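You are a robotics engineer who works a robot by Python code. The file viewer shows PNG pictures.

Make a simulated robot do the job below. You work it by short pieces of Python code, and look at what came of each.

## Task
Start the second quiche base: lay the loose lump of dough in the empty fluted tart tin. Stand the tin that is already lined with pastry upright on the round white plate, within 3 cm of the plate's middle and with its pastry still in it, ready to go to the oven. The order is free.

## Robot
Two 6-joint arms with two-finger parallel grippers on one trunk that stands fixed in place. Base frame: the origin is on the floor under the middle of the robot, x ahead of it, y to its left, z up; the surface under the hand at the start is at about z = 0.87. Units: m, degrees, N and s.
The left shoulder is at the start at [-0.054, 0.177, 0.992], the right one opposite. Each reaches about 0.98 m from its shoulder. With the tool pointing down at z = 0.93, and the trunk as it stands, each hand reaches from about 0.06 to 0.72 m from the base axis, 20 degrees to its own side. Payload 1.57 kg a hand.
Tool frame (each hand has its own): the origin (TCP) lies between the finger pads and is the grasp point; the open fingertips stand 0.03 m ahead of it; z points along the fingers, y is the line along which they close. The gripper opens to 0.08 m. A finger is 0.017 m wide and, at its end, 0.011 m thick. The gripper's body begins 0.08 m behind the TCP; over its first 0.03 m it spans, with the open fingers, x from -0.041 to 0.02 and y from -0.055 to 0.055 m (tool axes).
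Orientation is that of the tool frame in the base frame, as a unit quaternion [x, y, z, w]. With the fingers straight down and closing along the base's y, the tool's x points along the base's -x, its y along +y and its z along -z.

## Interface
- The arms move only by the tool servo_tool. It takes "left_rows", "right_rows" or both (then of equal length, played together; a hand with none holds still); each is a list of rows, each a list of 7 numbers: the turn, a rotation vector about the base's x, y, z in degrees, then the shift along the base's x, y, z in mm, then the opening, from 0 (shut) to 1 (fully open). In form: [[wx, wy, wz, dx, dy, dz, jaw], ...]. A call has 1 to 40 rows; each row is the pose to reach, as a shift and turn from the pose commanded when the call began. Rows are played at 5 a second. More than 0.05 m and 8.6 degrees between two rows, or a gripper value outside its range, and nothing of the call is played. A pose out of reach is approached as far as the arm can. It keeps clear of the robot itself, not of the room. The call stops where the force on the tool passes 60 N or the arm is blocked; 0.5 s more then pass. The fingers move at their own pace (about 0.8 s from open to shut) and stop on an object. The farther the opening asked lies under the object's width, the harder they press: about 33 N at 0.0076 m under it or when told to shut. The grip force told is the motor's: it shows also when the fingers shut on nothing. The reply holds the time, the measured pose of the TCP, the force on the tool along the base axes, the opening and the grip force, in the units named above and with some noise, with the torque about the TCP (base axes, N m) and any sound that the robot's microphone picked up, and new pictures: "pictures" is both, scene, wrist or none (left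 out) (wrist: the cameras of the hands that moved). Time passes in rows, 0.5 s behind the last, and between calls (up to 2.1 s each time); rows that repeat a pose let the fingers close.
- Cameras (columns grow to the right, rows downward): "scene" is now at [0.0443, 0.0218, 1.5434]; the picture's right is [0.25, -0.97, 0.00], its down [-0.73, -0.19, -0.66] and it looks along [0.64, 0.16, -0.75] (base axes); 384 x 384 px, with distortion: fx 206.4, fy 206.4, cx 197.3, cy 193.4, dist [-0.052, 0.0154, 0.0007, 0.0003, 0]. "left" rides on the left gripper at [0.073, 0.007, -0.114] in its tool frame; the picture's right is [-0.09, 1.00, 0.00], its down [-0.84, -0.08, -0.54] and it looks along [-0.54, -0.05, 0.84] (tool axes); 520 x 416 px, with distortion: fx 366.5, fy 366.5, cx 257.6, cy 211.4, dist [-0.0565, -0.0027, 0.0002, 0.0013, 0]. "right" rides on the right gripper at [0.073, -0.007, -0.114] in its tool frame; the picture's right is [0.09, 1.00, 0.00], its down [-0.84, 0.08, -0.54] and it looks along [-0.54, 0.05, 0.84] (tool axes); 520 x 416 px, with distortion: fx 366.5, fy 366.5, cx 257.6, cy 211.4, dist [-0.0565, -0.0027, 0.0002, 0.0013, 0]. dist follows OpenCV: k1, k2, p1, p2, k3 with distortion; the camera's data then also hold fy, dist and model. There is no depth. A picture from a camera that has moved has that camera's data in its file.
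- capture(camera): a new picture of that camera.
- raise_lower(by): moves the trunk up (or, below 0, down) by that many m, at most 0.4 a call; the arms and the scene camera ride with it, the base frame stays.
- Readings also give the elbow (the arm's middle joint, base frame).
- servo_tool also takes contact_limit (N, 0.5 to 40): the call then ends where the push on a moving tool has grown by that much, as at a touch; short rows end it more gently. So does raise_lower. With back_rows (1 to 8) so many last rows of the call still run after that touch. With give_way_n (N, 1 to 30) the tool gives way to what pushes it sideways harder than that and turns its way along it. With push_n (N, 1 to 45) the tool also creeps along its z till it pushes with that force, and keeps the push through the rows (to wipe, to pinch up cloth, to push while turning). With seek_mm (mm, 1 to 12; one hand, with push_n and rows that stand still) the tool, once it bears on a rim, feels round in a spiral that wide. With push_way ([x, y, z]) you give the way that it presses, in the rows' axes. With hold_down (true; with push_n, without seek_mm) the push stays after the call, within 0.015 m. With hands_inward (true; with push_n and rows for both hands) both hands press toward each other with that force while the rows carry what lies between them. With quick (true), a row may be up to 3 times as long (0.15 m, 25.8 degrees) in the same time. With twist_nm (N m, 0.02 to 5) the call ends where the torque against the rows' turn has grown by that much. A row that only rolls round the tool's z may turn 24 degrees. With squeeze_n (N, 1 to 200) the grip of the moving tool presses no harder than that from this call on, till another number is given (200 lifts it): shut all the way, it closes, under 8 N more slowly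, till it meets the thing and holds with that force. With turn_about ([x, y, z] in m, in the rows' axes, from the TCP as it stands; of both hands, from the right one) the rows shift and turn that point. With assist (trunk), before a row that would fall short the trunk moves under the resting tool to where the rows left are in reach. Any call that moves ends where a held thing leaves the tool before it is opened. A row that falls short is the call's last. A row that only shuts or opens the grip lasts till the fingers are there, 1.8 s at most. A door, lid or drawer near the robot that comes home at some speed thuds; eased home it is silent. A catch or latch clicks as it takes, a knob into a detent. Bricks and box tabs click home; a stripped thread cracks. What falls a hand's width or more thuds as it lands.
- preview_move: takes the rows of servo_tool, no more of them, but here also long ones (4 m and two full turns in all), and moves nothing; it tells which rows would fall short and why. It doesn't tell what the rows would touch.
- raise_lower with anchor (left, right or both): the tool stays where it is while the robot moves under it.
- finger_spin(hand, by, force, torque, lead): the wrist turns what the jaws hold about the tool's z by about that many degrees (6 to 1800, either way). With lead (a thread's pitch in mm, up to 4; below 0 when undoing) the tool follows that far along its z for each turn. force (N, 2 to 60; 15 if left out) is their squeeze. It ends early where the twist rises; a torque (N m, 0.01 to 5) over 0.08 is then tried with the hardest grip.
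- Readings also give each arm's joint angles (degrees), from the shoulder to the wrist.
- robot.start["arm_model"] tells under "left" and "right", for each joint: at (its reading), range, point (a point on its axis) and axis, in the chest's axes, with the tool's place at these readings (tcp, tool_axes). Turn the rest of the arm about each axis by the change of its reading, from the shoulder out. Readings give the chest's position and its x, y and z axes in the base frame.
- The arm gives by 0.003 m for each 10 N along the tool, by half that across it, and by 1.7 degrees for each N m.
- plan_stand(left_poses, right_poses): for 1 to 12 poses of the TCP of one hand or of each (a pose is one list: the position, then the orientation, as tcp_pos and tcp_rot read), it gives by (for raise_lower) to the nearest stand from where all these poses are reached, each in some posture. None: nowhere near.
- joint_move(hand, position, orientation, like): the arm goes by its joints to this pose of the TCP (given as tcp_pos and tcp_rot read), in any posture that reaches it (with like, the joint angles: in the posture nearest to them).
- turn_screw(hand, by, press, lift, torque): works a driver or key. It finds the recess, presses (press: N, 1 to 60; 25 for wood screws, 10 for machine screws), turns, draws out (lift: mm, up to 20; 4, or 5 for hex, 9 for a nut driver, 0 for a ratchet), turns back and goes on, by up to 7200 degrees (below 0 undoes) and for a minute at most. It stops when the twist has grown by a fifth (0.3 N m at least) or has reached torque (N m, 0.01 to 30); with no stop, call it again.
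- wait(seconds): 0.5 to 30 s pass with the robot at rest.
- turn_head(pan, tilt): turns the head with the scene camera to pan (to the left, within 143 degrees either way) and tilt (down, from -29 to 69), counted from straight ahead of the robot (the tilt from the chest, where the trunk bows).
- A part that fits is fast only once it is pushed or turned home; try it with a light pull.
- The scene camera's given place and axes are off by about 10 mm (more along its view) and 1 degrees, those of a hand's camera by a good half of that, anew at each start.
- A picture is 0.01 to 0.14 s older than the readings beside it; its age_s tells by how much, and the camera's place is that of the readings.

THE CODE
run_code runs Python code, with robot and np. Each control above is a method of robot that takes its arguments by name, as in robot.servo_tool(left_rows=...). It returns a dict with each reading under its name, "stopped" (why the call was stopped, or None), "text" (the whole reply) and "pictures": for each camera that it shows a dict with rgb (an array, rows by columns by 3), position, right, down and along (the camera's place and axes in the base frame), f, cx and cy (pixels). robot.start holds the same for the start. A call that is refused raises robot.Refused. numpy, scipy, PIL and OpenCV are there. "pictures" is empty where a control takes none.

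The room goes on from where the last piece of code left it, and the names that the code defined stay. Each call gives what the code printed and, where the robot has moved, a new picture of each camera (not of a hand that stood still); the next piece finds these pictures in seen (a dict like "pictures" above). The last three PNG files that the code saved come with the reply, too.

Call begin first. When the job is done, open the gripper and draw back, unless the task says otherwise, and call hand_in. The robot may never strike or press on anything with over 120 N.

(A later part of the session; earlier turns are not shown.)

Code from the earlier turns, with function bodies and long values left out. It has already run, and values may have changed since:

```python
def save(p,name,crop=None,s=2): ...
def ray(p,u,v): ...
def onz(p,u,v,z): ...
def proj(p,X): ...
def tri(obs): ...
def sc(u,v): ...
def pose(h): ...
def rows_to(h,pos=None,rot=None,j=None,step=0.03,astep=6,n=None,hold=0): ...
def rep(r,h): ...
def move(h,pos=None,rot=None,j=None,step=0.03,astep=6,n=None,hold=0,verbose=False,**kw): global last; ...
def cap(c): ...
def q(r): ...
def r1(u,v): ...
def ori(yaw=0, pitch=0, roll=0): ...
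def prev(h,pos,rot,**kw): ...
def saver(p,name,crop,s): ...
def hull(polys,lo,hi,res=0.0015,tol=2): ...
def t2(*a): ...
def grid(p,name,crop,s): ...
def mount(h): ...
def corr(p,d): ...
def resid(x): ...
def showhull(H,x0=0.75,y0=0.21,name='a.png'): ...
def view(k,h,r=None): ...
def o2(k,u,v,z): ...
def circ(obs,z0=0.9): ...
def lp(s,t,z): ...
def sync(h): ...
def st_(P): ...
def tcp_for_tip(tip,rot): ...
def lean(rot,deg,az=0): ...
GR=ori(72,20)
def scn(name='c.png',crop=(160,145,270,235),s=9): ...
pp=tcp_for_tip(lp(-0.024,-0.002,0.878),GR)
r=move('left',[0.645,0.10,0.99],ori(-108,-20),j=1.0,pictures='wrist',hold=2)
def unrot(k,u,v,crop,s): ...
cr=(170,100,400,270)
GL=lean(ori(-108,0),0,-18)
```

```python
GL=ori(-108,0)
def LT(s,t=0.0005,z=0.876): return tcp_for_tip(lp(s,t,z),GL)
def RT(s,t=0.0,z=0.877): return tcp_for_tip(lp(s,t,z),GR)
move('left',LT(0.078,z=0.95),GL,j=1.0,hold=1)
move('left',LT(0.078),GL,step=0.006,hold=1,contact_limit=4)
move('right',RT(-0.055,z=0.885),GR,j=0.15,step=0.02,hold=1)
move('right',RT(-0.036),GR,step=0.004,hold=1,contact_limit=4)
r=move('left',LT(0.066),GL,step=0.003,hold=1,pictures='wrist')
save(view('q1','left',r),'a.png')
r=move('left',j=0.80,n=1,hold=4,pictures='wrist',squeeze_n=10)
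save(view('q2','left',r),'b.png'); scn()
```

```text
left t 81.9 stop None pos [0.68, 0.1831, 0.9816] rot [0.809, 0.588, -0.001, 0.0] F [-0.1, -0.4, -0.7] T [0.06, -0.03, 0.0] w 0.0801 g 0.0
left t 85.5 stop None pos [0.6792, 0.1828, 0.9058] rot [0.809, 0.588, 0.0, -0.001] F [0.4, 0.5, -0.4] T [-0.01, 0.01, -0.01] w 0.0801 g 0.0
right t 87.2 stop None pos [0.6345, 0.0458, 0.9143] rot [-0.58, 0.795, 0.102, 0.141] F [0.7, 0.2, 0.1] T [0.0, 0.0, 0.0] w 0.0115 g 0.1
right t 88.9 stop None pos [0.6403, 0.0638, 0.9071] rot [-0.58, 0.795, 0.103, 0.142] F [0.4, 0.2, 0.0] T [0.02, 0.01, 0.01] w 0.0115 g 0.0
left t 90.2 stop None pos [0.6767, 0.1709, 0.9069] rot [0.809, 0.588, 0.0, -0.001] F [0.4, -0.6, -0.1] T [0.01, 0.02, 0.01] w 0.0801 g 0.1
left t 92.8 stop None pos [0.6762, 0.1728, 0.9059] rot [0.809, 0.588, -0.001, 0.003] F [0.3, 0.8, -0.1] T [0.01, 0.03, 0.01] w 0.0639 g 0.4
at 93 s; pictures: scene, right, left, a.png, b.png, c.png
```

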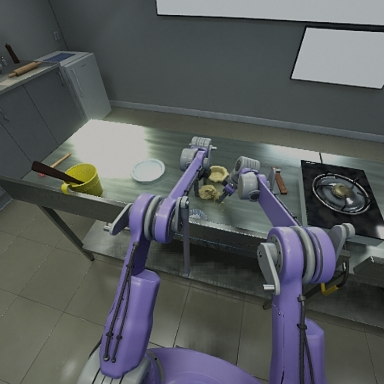

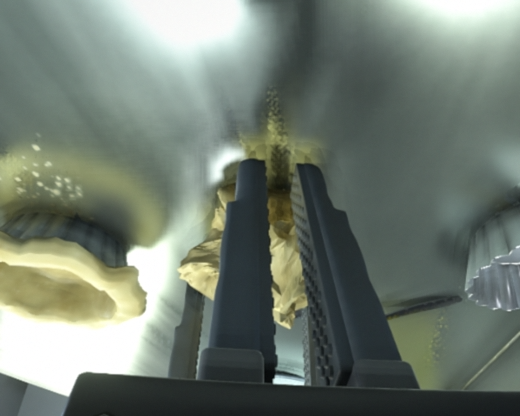

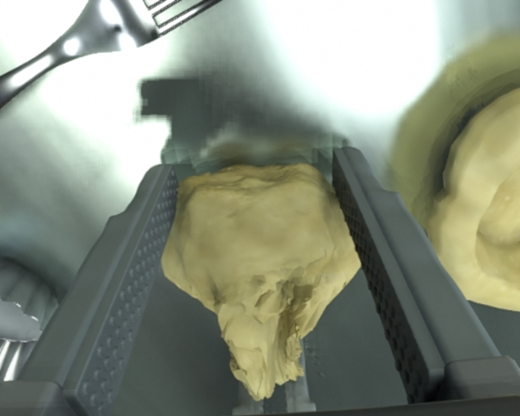

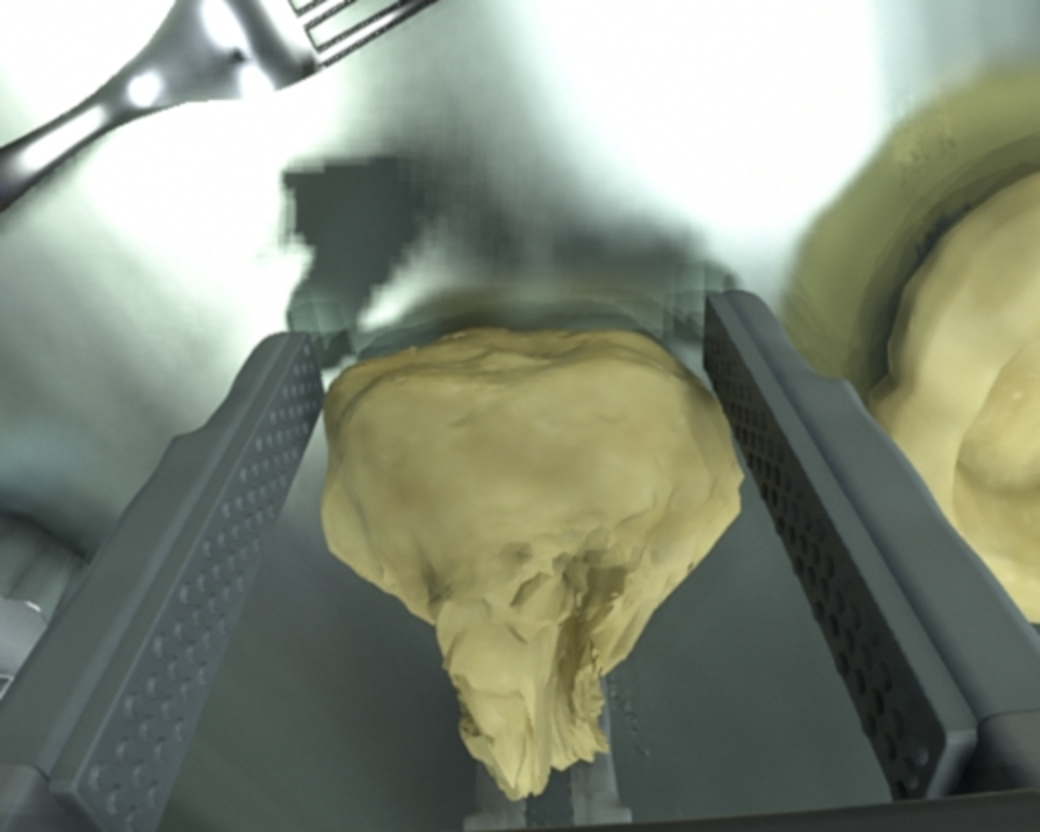

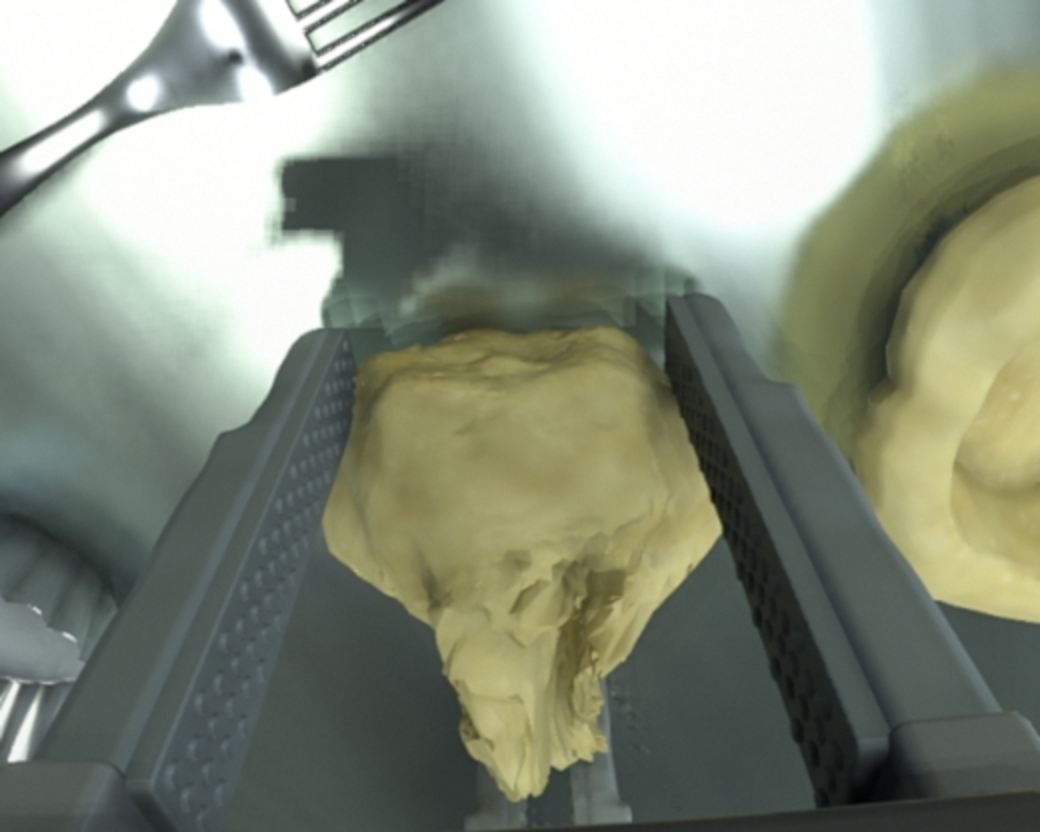

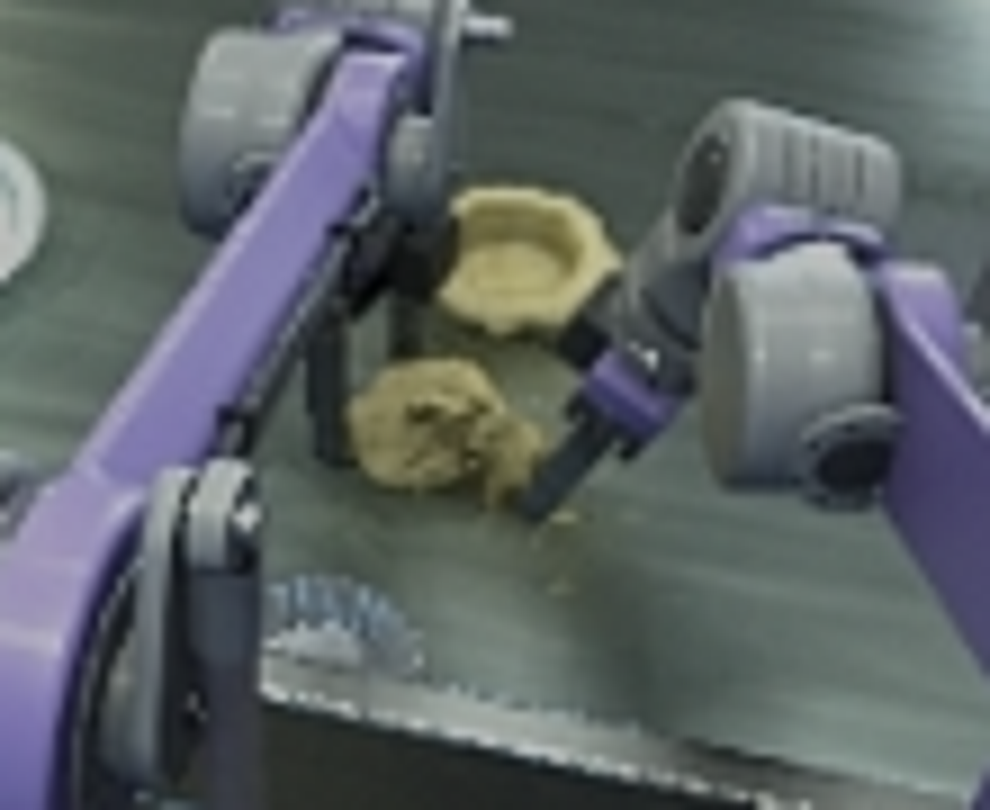

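```python
for s in (0.054,0.042):
    move('left',j=1.0,n=1,hold=2)
    move('left',LT(s),GL,step=0.003,hold=0)
    r=move('left',j=0.80,n=1,hold=4,pictures='wrist')
save(view('q2','left',r),'b.png'); scn()
```

```text
left t 93.8 stop None pos [0.6758, 0.1723, 0.9059] rot [0.809, 0.588, -0.001, 0.003] F [-0.1, -1.0, 0.6] T [-0.01, -0.01, 0.0] w 0.0798 g 0.1
left t 95.1 stop None pos [0.6724, 0.1603, 0.9064] rot [0.808, 0.589, -0.001, 0.004] F [-0.5, -0.1, 0.3] T [-0.02, 0.02, 0.01] w 0.0798 g 0.2
left t 97.5 stop None pos [0.6729, 0.1607, 0.9054] rot [0.81, 0.587, -0.005, 0.002] F [-0.1, 0.2, 0.2] T [0.0, 0.0, 0.01] w 0.064 g 1.1
left t 98.7 stop None pos [0.674, 0.1602, 0.9057] rot [0.81, 0.587, -0.005, 0.002] F [0.0, -0.8, 0.2] T [-0.03, 0.01, 0.03] w 0.0798 g 0.0
left t 100.0 stop None pos [0.6701, 0.1489, 0.9056] rot [0.81, 0.587, -0.004, 0.002] F [0.7, -0.7, 0.0] T [0.01, 0.02, 0.0] w 0.0798 g 0.5
left t 102.6 stop None pos [0.6699, 0.149, 0.9056] rot [0.81, 0.587, -0.004, 0.002] F [-0.2, 0.6, 0.9] T [-0.02, -0.01, 0.01] w 0.0643 g 1.7
at 103 s; pictures: scene, left, b.png, c.png
```

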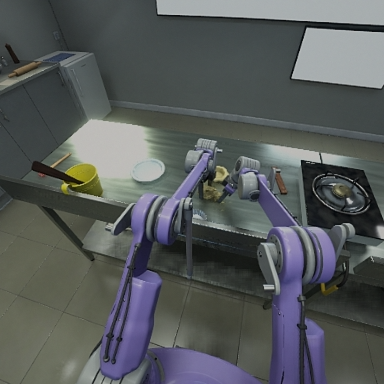

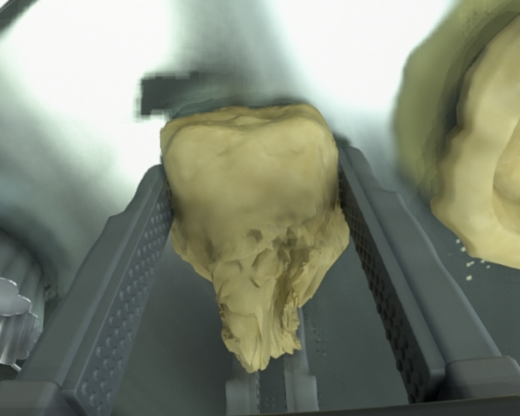

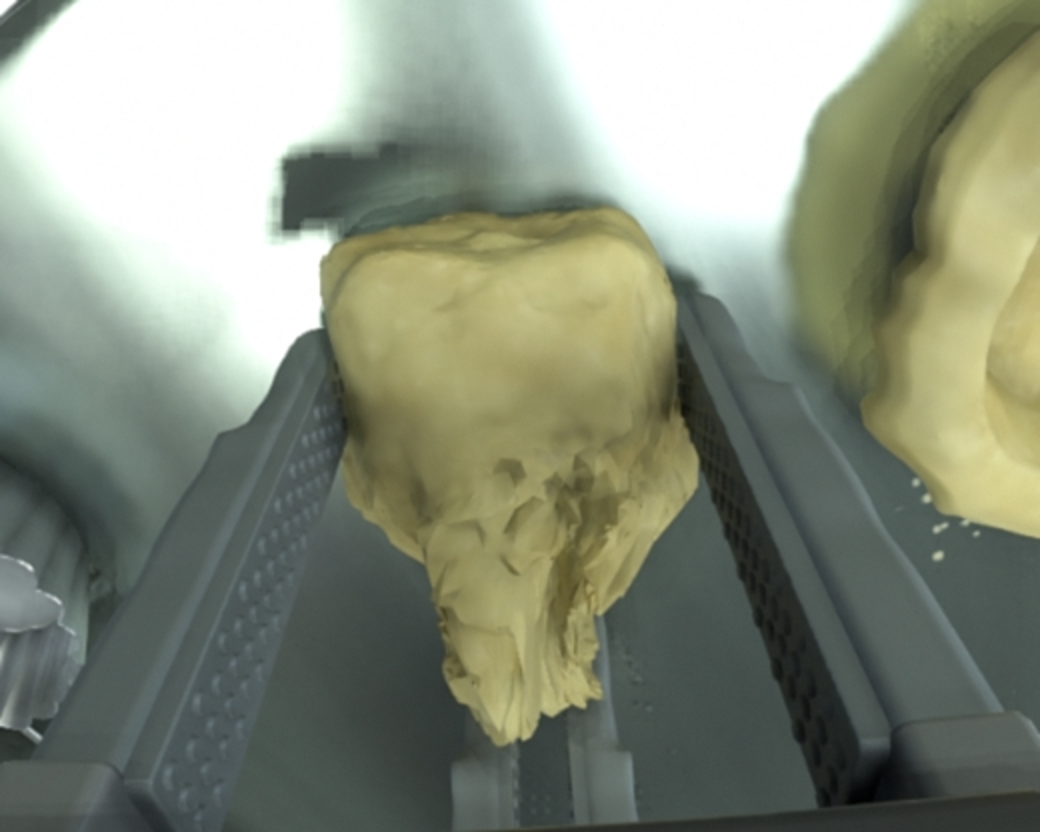

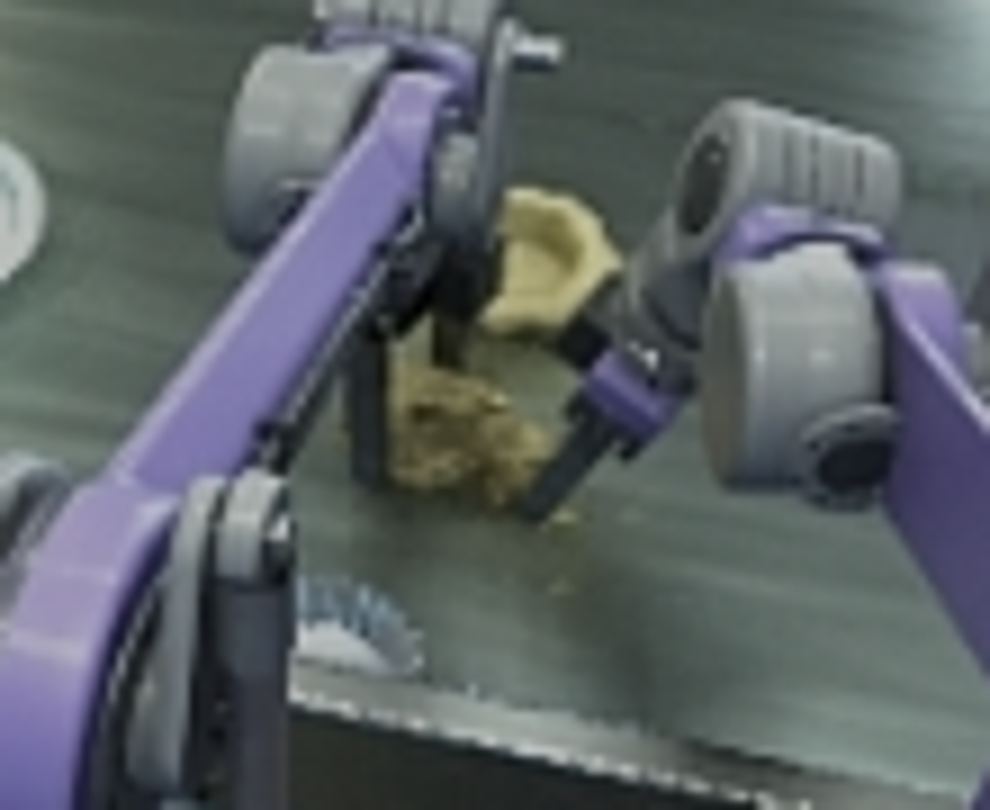

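```python
move('left',j=1.0,n=1,hold=2)
move('left',LT(0.030),GL,step=0.003,hold=0)
move('left',j=0.82,n=1,hold=3)
move('left',j=1.0,n=1,hold=2)
move('left',LT(0.095,z=0.882),GL,step=0.008,hold=0)
GB=lean(ori(-108,10),3,-18)
r=move('left',tcp_for_tip(lp(0.095,0,0.877),GB),GB,j=0.28,n=3,hold=3,pictures='wrist')
move('left',tcp_for_tip(lp(0.080,0,0.877),GB),GB,step=0.003,hold=0)
GR=ori(72,12)
move('right',RT(-0.042),GR,n=3)
prev('right',RT(-0.008),GR)
r=move('right',RT(-0.022),GR,step=0.003,hold=2,contact_limit=10)
save(view('q3','left'),'a.png'); scn()
```

```text
left t 103.8 stop None pos [0.6699, 0.149, 0.9056] rot [0.81, 0.587, -0.004, 0.002] F [0.6, 0.1, -0.2] T [0.02, 0.04, 0.06] w 0.08 g 0.0
left t 105.2 stop None pos [0.666, 0.1391, 0.9063] rot [0.81, 0.587, -0.004, 0.002] F [-0.6, 0.4, 0.6] T [0.0, -0.03, 0.02] w 0.08 g 0.0
left t 107.9 stop None pos [0.6658, 0.1388, 0.9069] rot [0.81, 0.587, -0.004, 0.002] F [0.0, -0.5, 0.7] T [-0.01, -0.02, -0.03] w 0.0659 g 1.0
left t 108.9 stop None pos [0.6658, 0.1389, 0.9069] rot [0.81, 0.587, -0.004, 0.002] F [0.3, 0.2, 0.3] T [0.02, 0.0, 0.04] w 0.08 g 0.1
left t 111.1 stop None pos [0.6845, 0.1998, 0.9133] rot [0.81, 0.587, -0.004, 0.003] F [-0.1, -0.6, 0.5] T [0.0, 0.0, 0.01] w 0.08 g 0.1
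left t 112.8 stop None pos [0.6853, 0.2059, 0.907] rot [0.807, 0.583, -0.057, 0.074] F [-0.3, 0.7, 0.6] T [-0.01, 0.02, 0.0] w 0.0561 g 0.0
left t 114.6 stop None pos [0.6804, 0.1916, 0.9062] rot [0.807, 0.583, -0.056, 0.074] F [0.1, -0.1, 0.4] T [0.0, 0.01, 0.01] w 0.0289 g 0.2
right t 115.8 stop None pos [0.6402, 0.0627, 0.9093] rot [-0.585, 0.804, 0.061, 0.086] F [-0.2, -0.2, -0.2] T [0.0, 0.02, -0.01] w 0.0115 g 0.0
every row is in reach
right t 117.9 stop None pos [0.6457, 0.0815, 0.9086] rot [-0.585, 0.804, 0.061, 0.086] F [-0.9, -2.6, 0.5] T [-0.05, -0.02, 0.02] w 0.0115 g 0.4
at 118 s; pictures: scene, right, left, a.png, c.png
```

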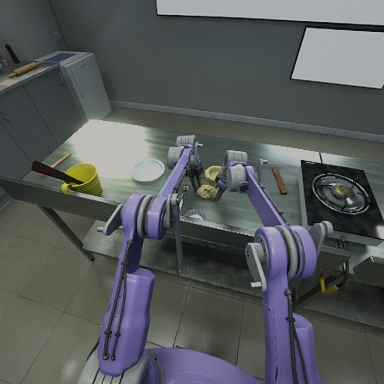

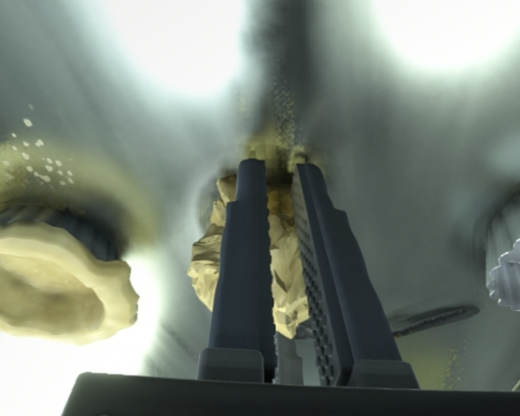

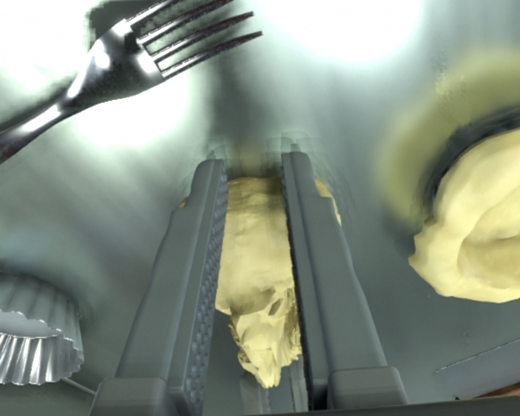

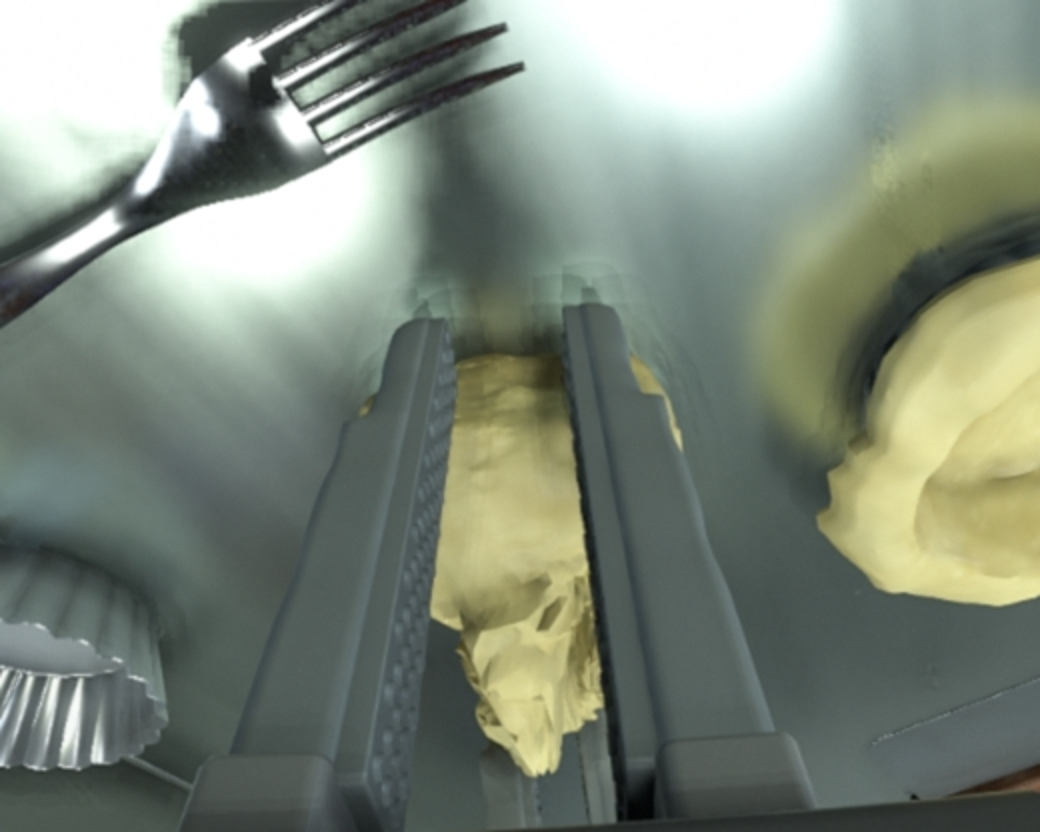

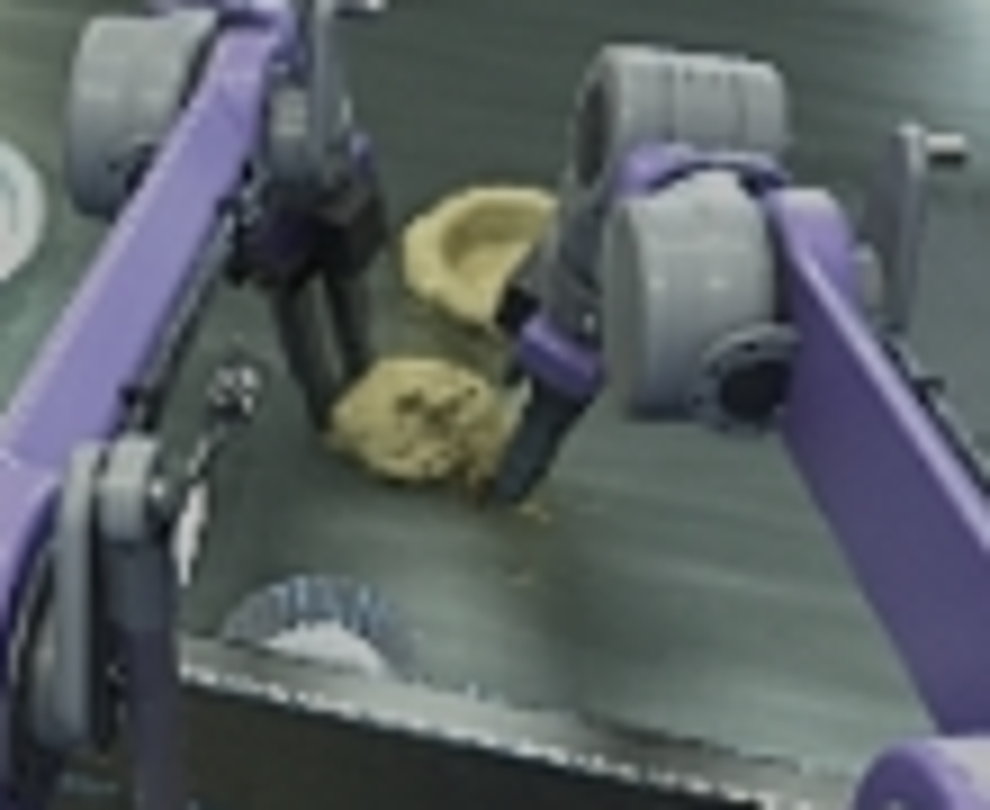

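```python
move('left',tcp_for_tip(lp(0.073,0,0.877),GB),GB,step=0.003,hold=0)
r=move('right',RT(-0.011),GR,step=0.003,hold=4,contact_limit=10)
move('right',RT(-0.045,z=0.885),GR,step=0.006,hold=0)
move('right',[0.61,-0.07,0.94],ori(68,42),j=1.0,step=0.025)
move('left',tcp_for_tip(lp(0.090,0,0.882),GB),GB,step=0.005)
move('left',tcp_for_tip(lp(0.090,0,0.96),GB),GB,step=0.025)
r=move('left',[0.645,0.10,1.0],ori(-108,-20),j=1.0,pictures='wrist',hold=2)
save(view('o1','left',r),'a.png')
saver(view('o2','right'),'b.png',(170,130,400,300),4.5)
```

```text
left t 118.9 stop None pos [0.6791, 0.1856, 0.9083] rot [0.807, 0.584, -0.054, 0.073] F [0.4, 3.1, 0.0] T [0.05, 0.0, -0.02] w 0.0224 g 0.3
right t 120.6 stop None pos [0.6491, 0.0905, 0.9085] rot [-0.585, 0.804, 0.061, 0.086] F [-0.7, -2.6, 0.0] T [-0.04, 0.01, -0.01] w 0.0116 g 0.2
right t 122.2 stop None pos [0.6389, 0.0595, 0.9165] rot [-0.585, 0.804, 0.062, 0.087] F [-0.6, 0.2, -0.5] T [-0.02, -0.02, -0.04] w 0.0115 g 0.0
right t 123.9 stop None pos [0.6086, -0.0695, 0.9415] rot [-0.522, 0.773, 0.2, 0.3] F [0.7, -0.7, 1.2] T [-0.01, 0.03, 0.01] w 0.08 g 0.1
left t 125.1 stop None pos [0.6832, 0.2012, 0.9113] rot [0.807, 0.583, -0.056, 0.074] F [0.1, -0.1, 0.2] T [0.0, 0.01, 0.02] w 0.0223 g 0.0
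left t 126.4 stop None pos [0.6838, 0.2, 0.9888] rot [0.807, 0.583, -0.056, 0.074] F [0.5, -0.4, 0.1] T [0.0, -0.01, -0.01] w 0.0223 g 0.0
left t 128.2 stop None pos [0.6464, 0.1004, 1.0008] rot [0.797, 0.579, 0.138, -0.101] F [-0.4, 0.0, 0.4] T [-0.01, 0.0, 0.01] w 0.0794 g 0.0
at 128 s; pictures: scene, right, left, a.png, b.png
```

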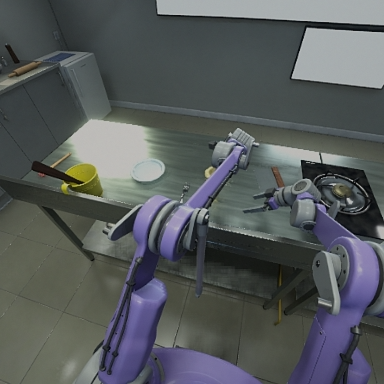

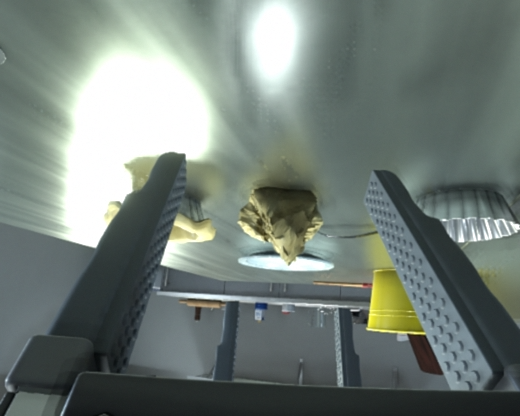

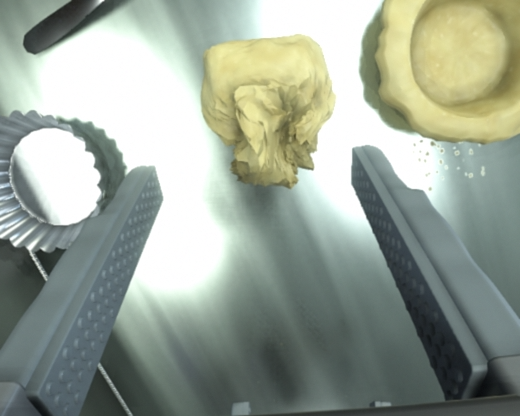

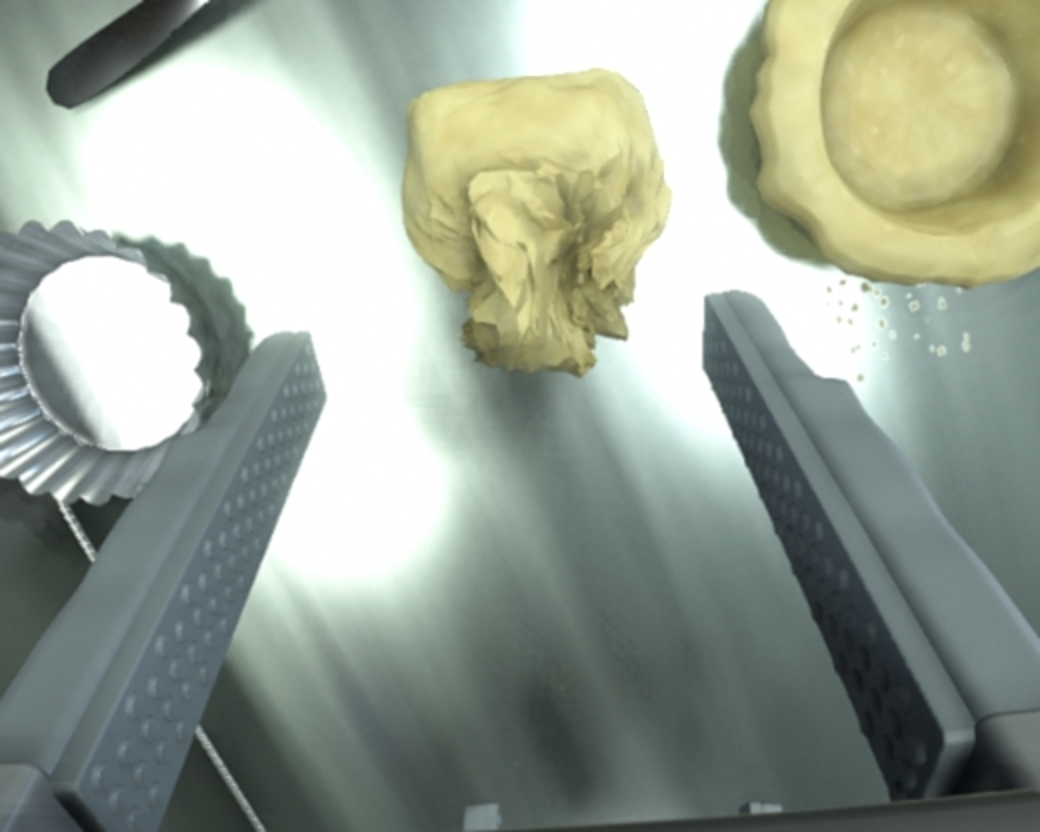

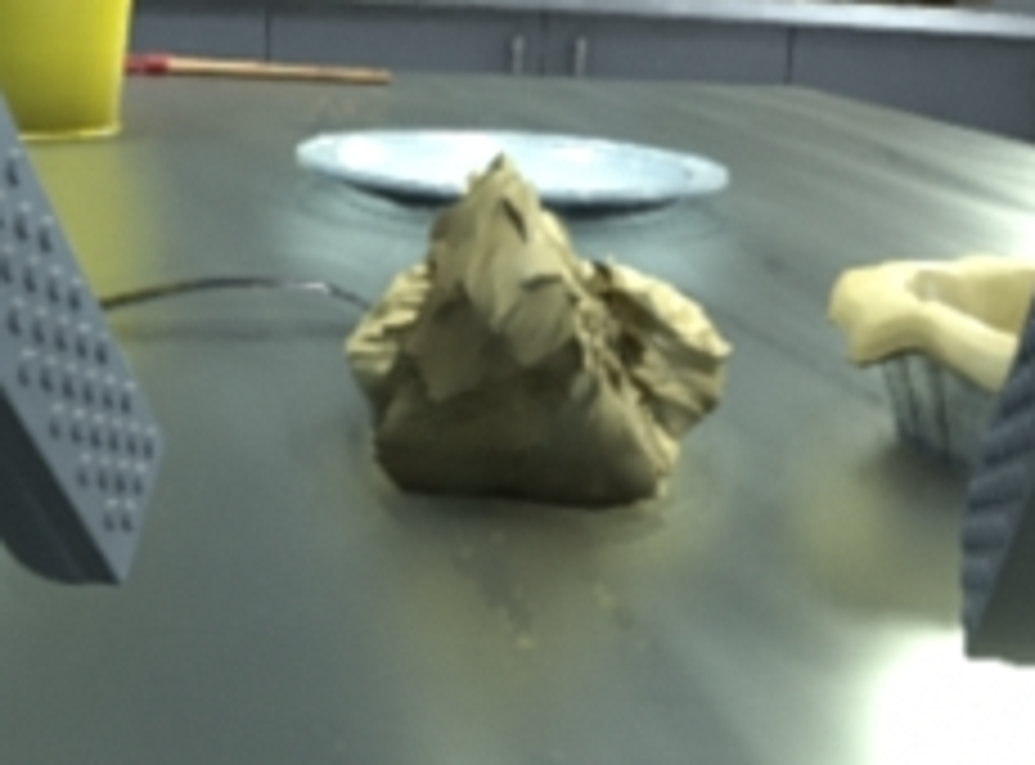

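```python
for u,v in [(410,103),(450,84),(520,78),(600,69),(640,95),(670,198),(635,270),(627,338),(583,377),(490,365),(462,340),(465,291),(415,250),(402,200)]:
    P=o2('o1',u,v,0.887); print(u,v,st_(P))
GL=ori(-108,0)
move('left',LT(0.072,t=0.001,z=0.95),GL,j=1.0,hold=1)
move('left',LT(0.072,t=0.001),GL,step=0.006,hold=0,contact_limit=4)
move('left',LT(0.067,t=0.001),GL,step=0.003,hold=0)
move('left',j=0.58,n=1,hold=4)
r=move('left',j=1.0,n=1,hold=3,pictures='wrist')
save(view('q2','left',r),'a.png')
r=move('left',LT(0.048,t=0.001),GL,step=0.003,hold=0)
r=move('left',j=0.8,n=1,hold=3)
r=move('left',j=1.0,n=1,hold=3)
r=move('left',LT(0.033,t=0.001),GL,step=0.003,hold=1,pictures='wrist')
save(view('q3','left',r),'b.png')
```

```text
410 103 s 0.0690 t -0.0350 z 0.8870
450 84 s 0.0731 t -0.0222 z 0.8870
520 78 s 0.0726 t -0.0008 z 0.8870
600 69 s 0.0727 t 0.0234 z 0.8870
640 95 s 0.0641 t 0.0349 z 0.8870
670 198 s 0.0330 t 0.0422 z 0.8870
635 270 s 0.0120 t 0.0300 z 0.8870
627 338 s -0.0094 t 0.0261 z 0.8870
583 377 s -0.0208 t 0.0110 z 0.8870
490 365 s -0.0141 t -0.0189 z 0.8870
462 340 s -0.0050 t -0.0272 z 0.8870
465 291 s 0.0105 t -0.0244 z 0.8870
415 250 s 0.0249 t -0.0389 z 0.8870
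402 200 s 0.0406 t -0.0411 z 0.8870
left t 129.7 stop None pos [0.6774, 0.177, 0.9811] rot [0.809, 0.587, -0.003, 0.001] F [-0.6, -0.2, -0.5] T [-0.04, 0.01, 0.01] w 0.0794 g 0.0
left t 133.0 stop None pos [0.6788, 0.1766, 0.9065] rot [0.81, 0.587, -0.003, 0.0] F [-0.2, -0.1, -0.2] T [-0.03, 0.03, -0.03] w 0.0794 g 0.1
left t 133.8 stop None pos [0.677, 0.172, 0.9059] rot [0.81, 0.587, -0.002, 0.001] F [0.3, 0.1, 0.0] T [0.03, 0.01, -0.04] w 0.0794 g 0.0
left t 137.3 stop None pos [0.6769, 0.1721, 0.9063] rot [0.81, 0.587, -0.002, 0.0] F [1.1, 1.0, 0.4] T [-0.02, -0.02, -0.02] w 0.047 g 1.5
left t 138.7 stop None pos [0.6769, 0.1721, 0.9054] rot [0.81, 0.587, -0.002, 0.0] F [0.0, 0.3, 0.1] T [0.01, 0.02, 0.07] w 0.0796 g 0.1
left t 140.6 stop None pos [0.6717, 0.1534, 0.9062] rot [0.81, 0.587, -0.002, 0.0] F [-0.7, 1.0, -0.1] T [0.02, -0.02, 0.0] w 0.0796 g 0.0
left t 143.1 stop None pos [0.6715, 0.1545, 0.9053] rot [0.81, 0.587, -0.002, 0.0] F [0.3, -0.2, 0.5] T [0.02, 0.0, 0.02] w 0.0644 g 1.4
left t 144.5 stop None pos [0.6715, 0.1545, 0.9053] rot [0.81, 0.587, -0.002, 0.0] F [-0.2, 0.4, 0.1] T [-0.02, 0.01, -0.03] w 0.0799 g 0.1
left t 145.9 stop None pos [0.6681, 0.1403, 0.9063] rot [0.81, 0.587, -0.001, 0.001] F [0.4, -0.2, -0.5] T [0.0, 0.0, -0.01] w 0.0799 g 0.1
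at 146 s; pictures: scene, left, a.png, b.png
```

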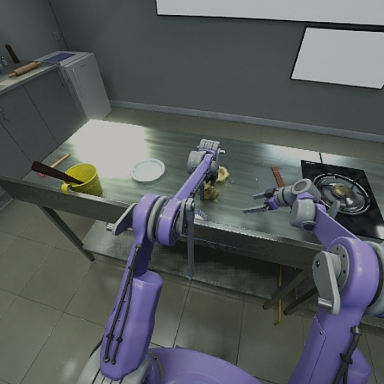

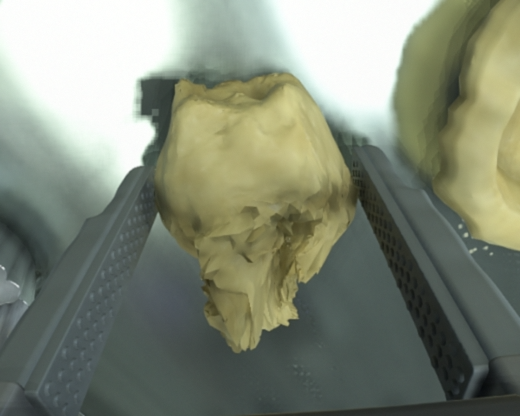

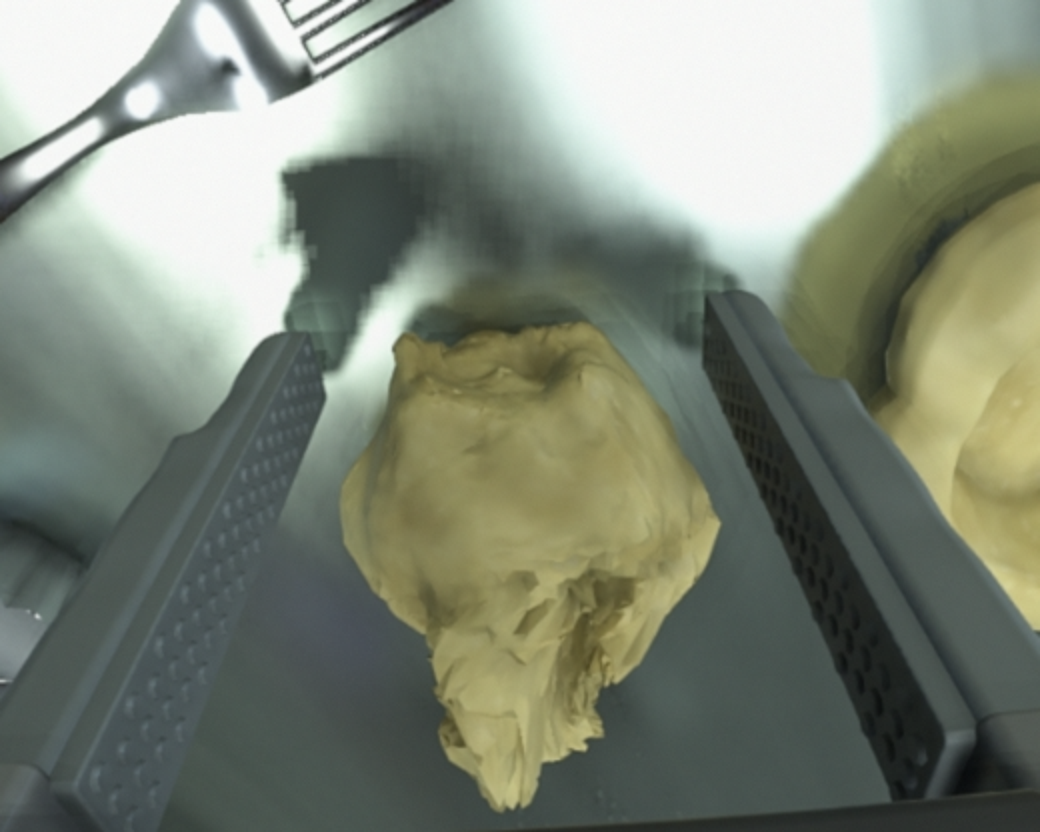

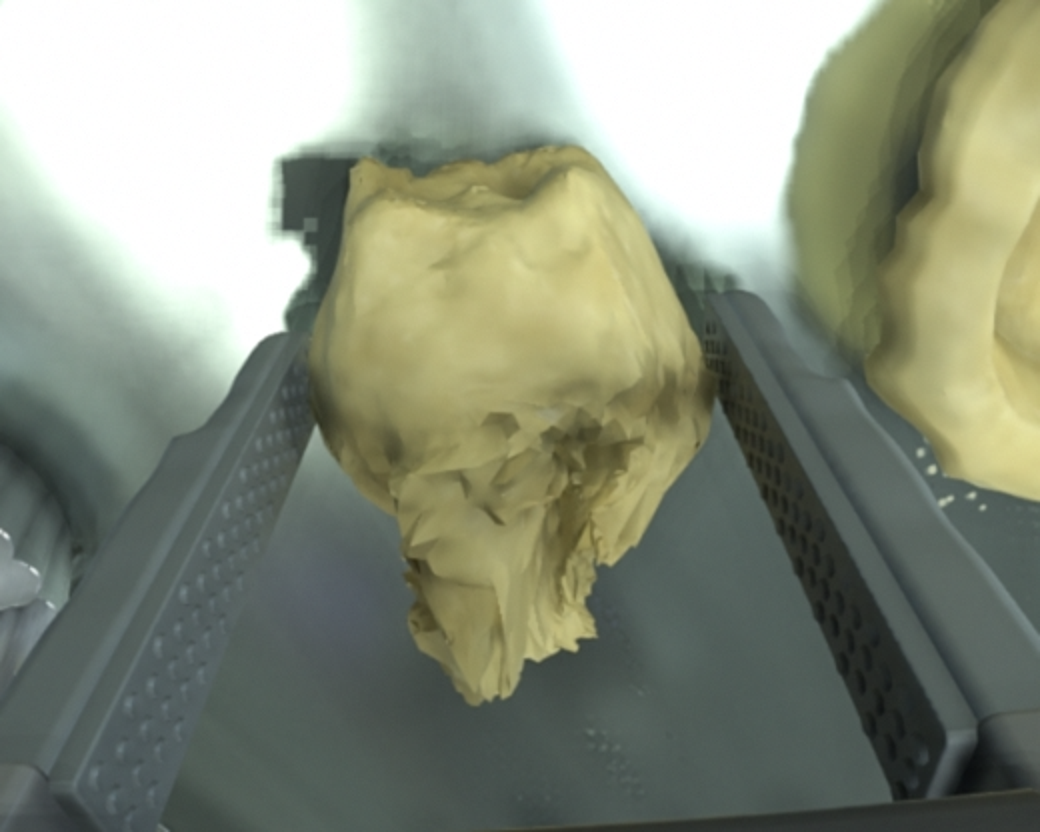

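```python
r0=robot.wait(seconds=1); print(r0['left_contact_force'])
move('left',LT(0.031,t=0.001,z=0.875),GL,n=1)
r=move('left',j=0.69,n=1,hold=3)
r=move('left',LT(0.031,t=0.001,z=0.892),GL,step=0.003,hold=4,pictures='wrist')
save(view('q4','left',r),'a.png')
saver(view('o3','right'),'b.png',(170,130,400,300),4.5)
```

```text
[0.0, -0.2, -0.8]
left t 147.3 stop None pos [0.6657, 0.1386, 0.9048] rot [0.81, 0.587, -0.002, 0.001] F [0.6, -0.9, 0.0] T [0.0, 0.02, 0.0] w 0.0799 g 0.1
!! deviates [ 0.0008  0.0012 -0.0002]
left t 150.4 stop stopped in row 3 (left hand): the held thing left the tool; the commanded pose is now the measured one pos [0.6663, 0.1384, 0.9048] rot [0.81, 0.587, -0.002, 0.001] F [-0.3, 0.4, -0.1] T [0.02, -0.03, -0.02] w 0.0554 g 2.1
clock: 150.4
left_tcp_pos: [0.6663, 0.1384, 0.9048]
left_tcp_rot: [0.81, 0.587, -0.002, 0.001]
left_contact_force: [-0.3, 0.4, -0.1]
left_mean force: [-0.14, 0.04, 0.28]
left_wrist_torque: [0.02, -0.03, -0.02]
left_grip_width: 0.0554
left_grasp_force: 2.1
left_joint angles: [-3.2, 52.9, 0.0, 103.5, -0.1, 85.8, -104.8]
left_elbow: [0.265, 0.163, 1.2306]
right_tcp_pos: [0.6084, -0.0698, 0.9416]
right_tcp_rot: [-0.522, 0.773, 0.199, 0.299]
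right_contact_force: [0.1, -0.7, -0.6]
right_mean force: [0.02, -0.02, 0.2]
right_wrist_torque: [0.03, 0.02, -0.01]
right_grip_width: 0.08
right_grasp_force: 0.0
right_joint angles: [2.9, 36.5, 0.0, 122.9, 41.5, 73.8, -78.7]
right_elbow: [0.2025, -0.1877, 1.3043]
left joints allow a turn about the tool's z of: [60.0, -270.0]
trunk travel left (down, up): [-0.323, 0.004]
chest position: [-0.0516, -0.0005, 1.0458]
chest axes: [[0.9971, 0.0, -0.0759], [0.0, 1.0, 0.0], [0.0759, 0.0, 0.9971]]
head pan, tilt: [14.3, 48.7]
stopped in row 3 (left hand): the held thing left the tool; the commanded pose is now the measured one
left t 152.4 stop None pos [0.6645, 0.1366, 0.9228] rot [0.81, 0.587, -0.002, 0.001] F [0.4, 0.8, -1.2] T [0.0, 0.01, -0.02] w 0.0547 g 1.3
at 152 s; pictures: scene, left, a.png, b.png
```

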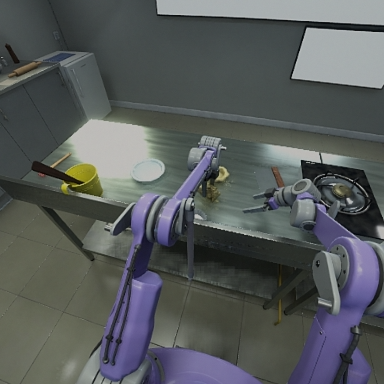

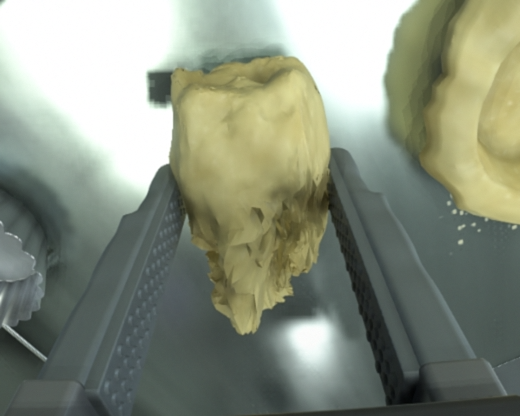

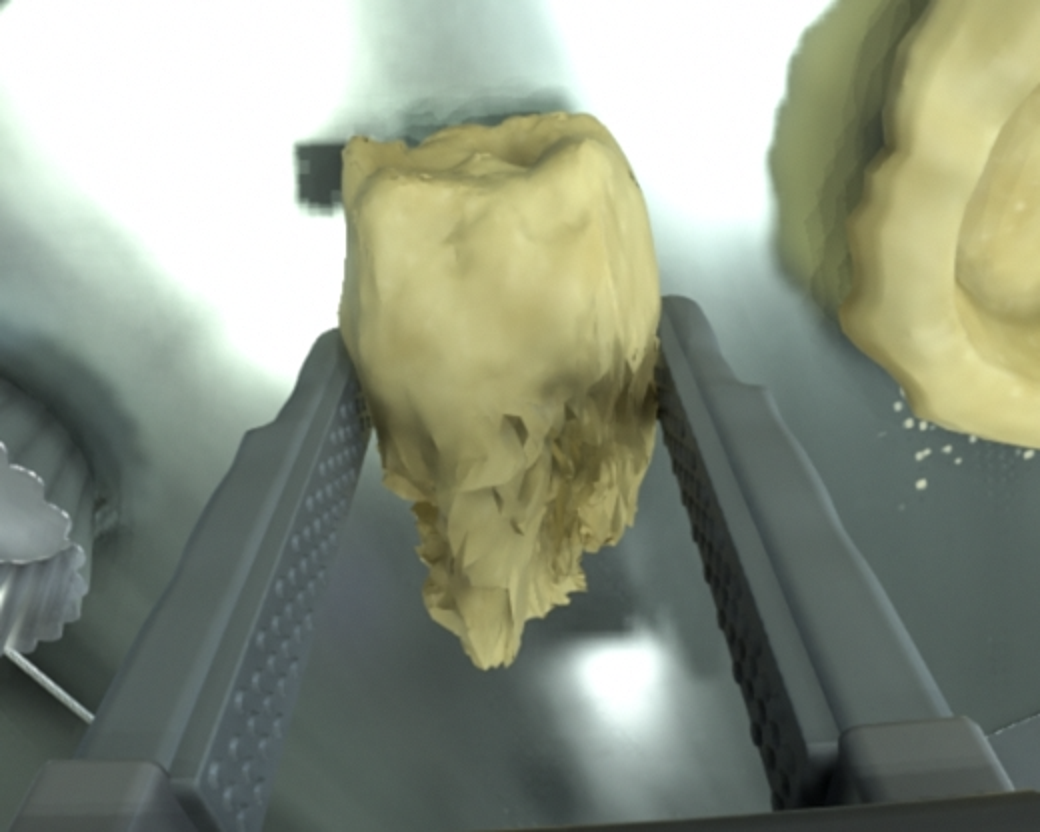

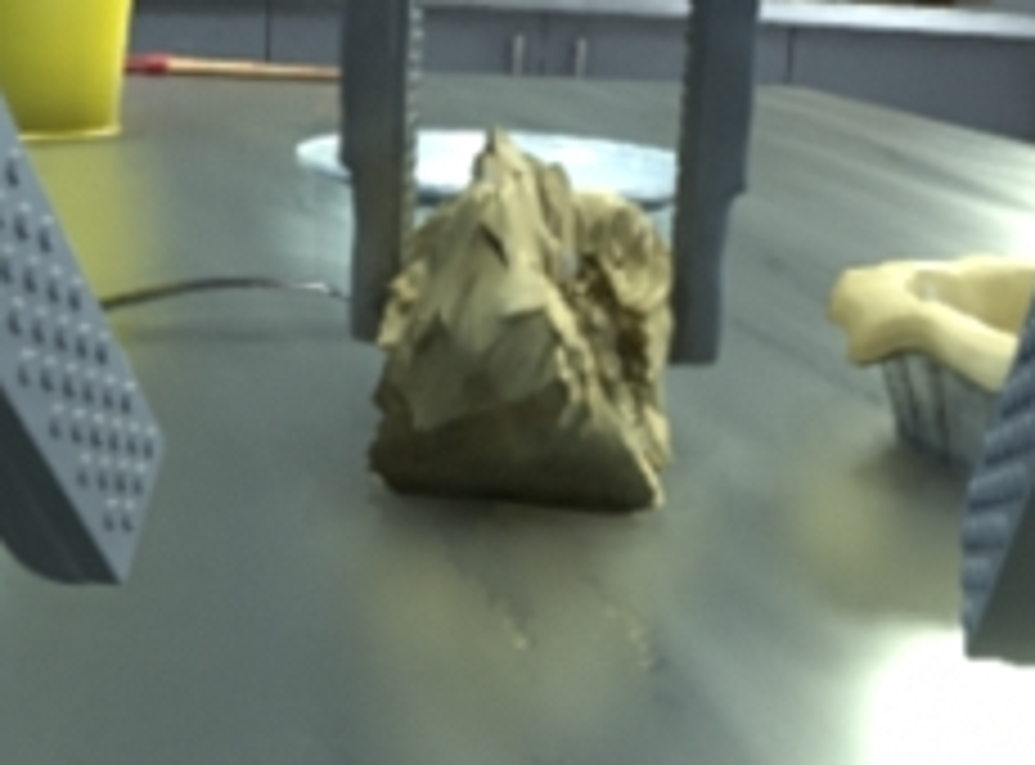

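```python
r0=robot.wait(seconds=1.5); rep(r0,'left')
save(view('q5','left'),'a.png')
saver(view('o4','right'),'b.png',(170,130,400,300),4.5); scn()
```

```text
left t 153.9 stop None pos [0.6645, 0.1367, 0.9228] rot [0.81, 0.587, -0.002, 0.001] F [-0.6, 0.5, -0.6] T [0.0, -0.02, 0.01] w 0.0546 g 1.1
at 154 s; pictures: scene, a.png, b.png, c.png
```

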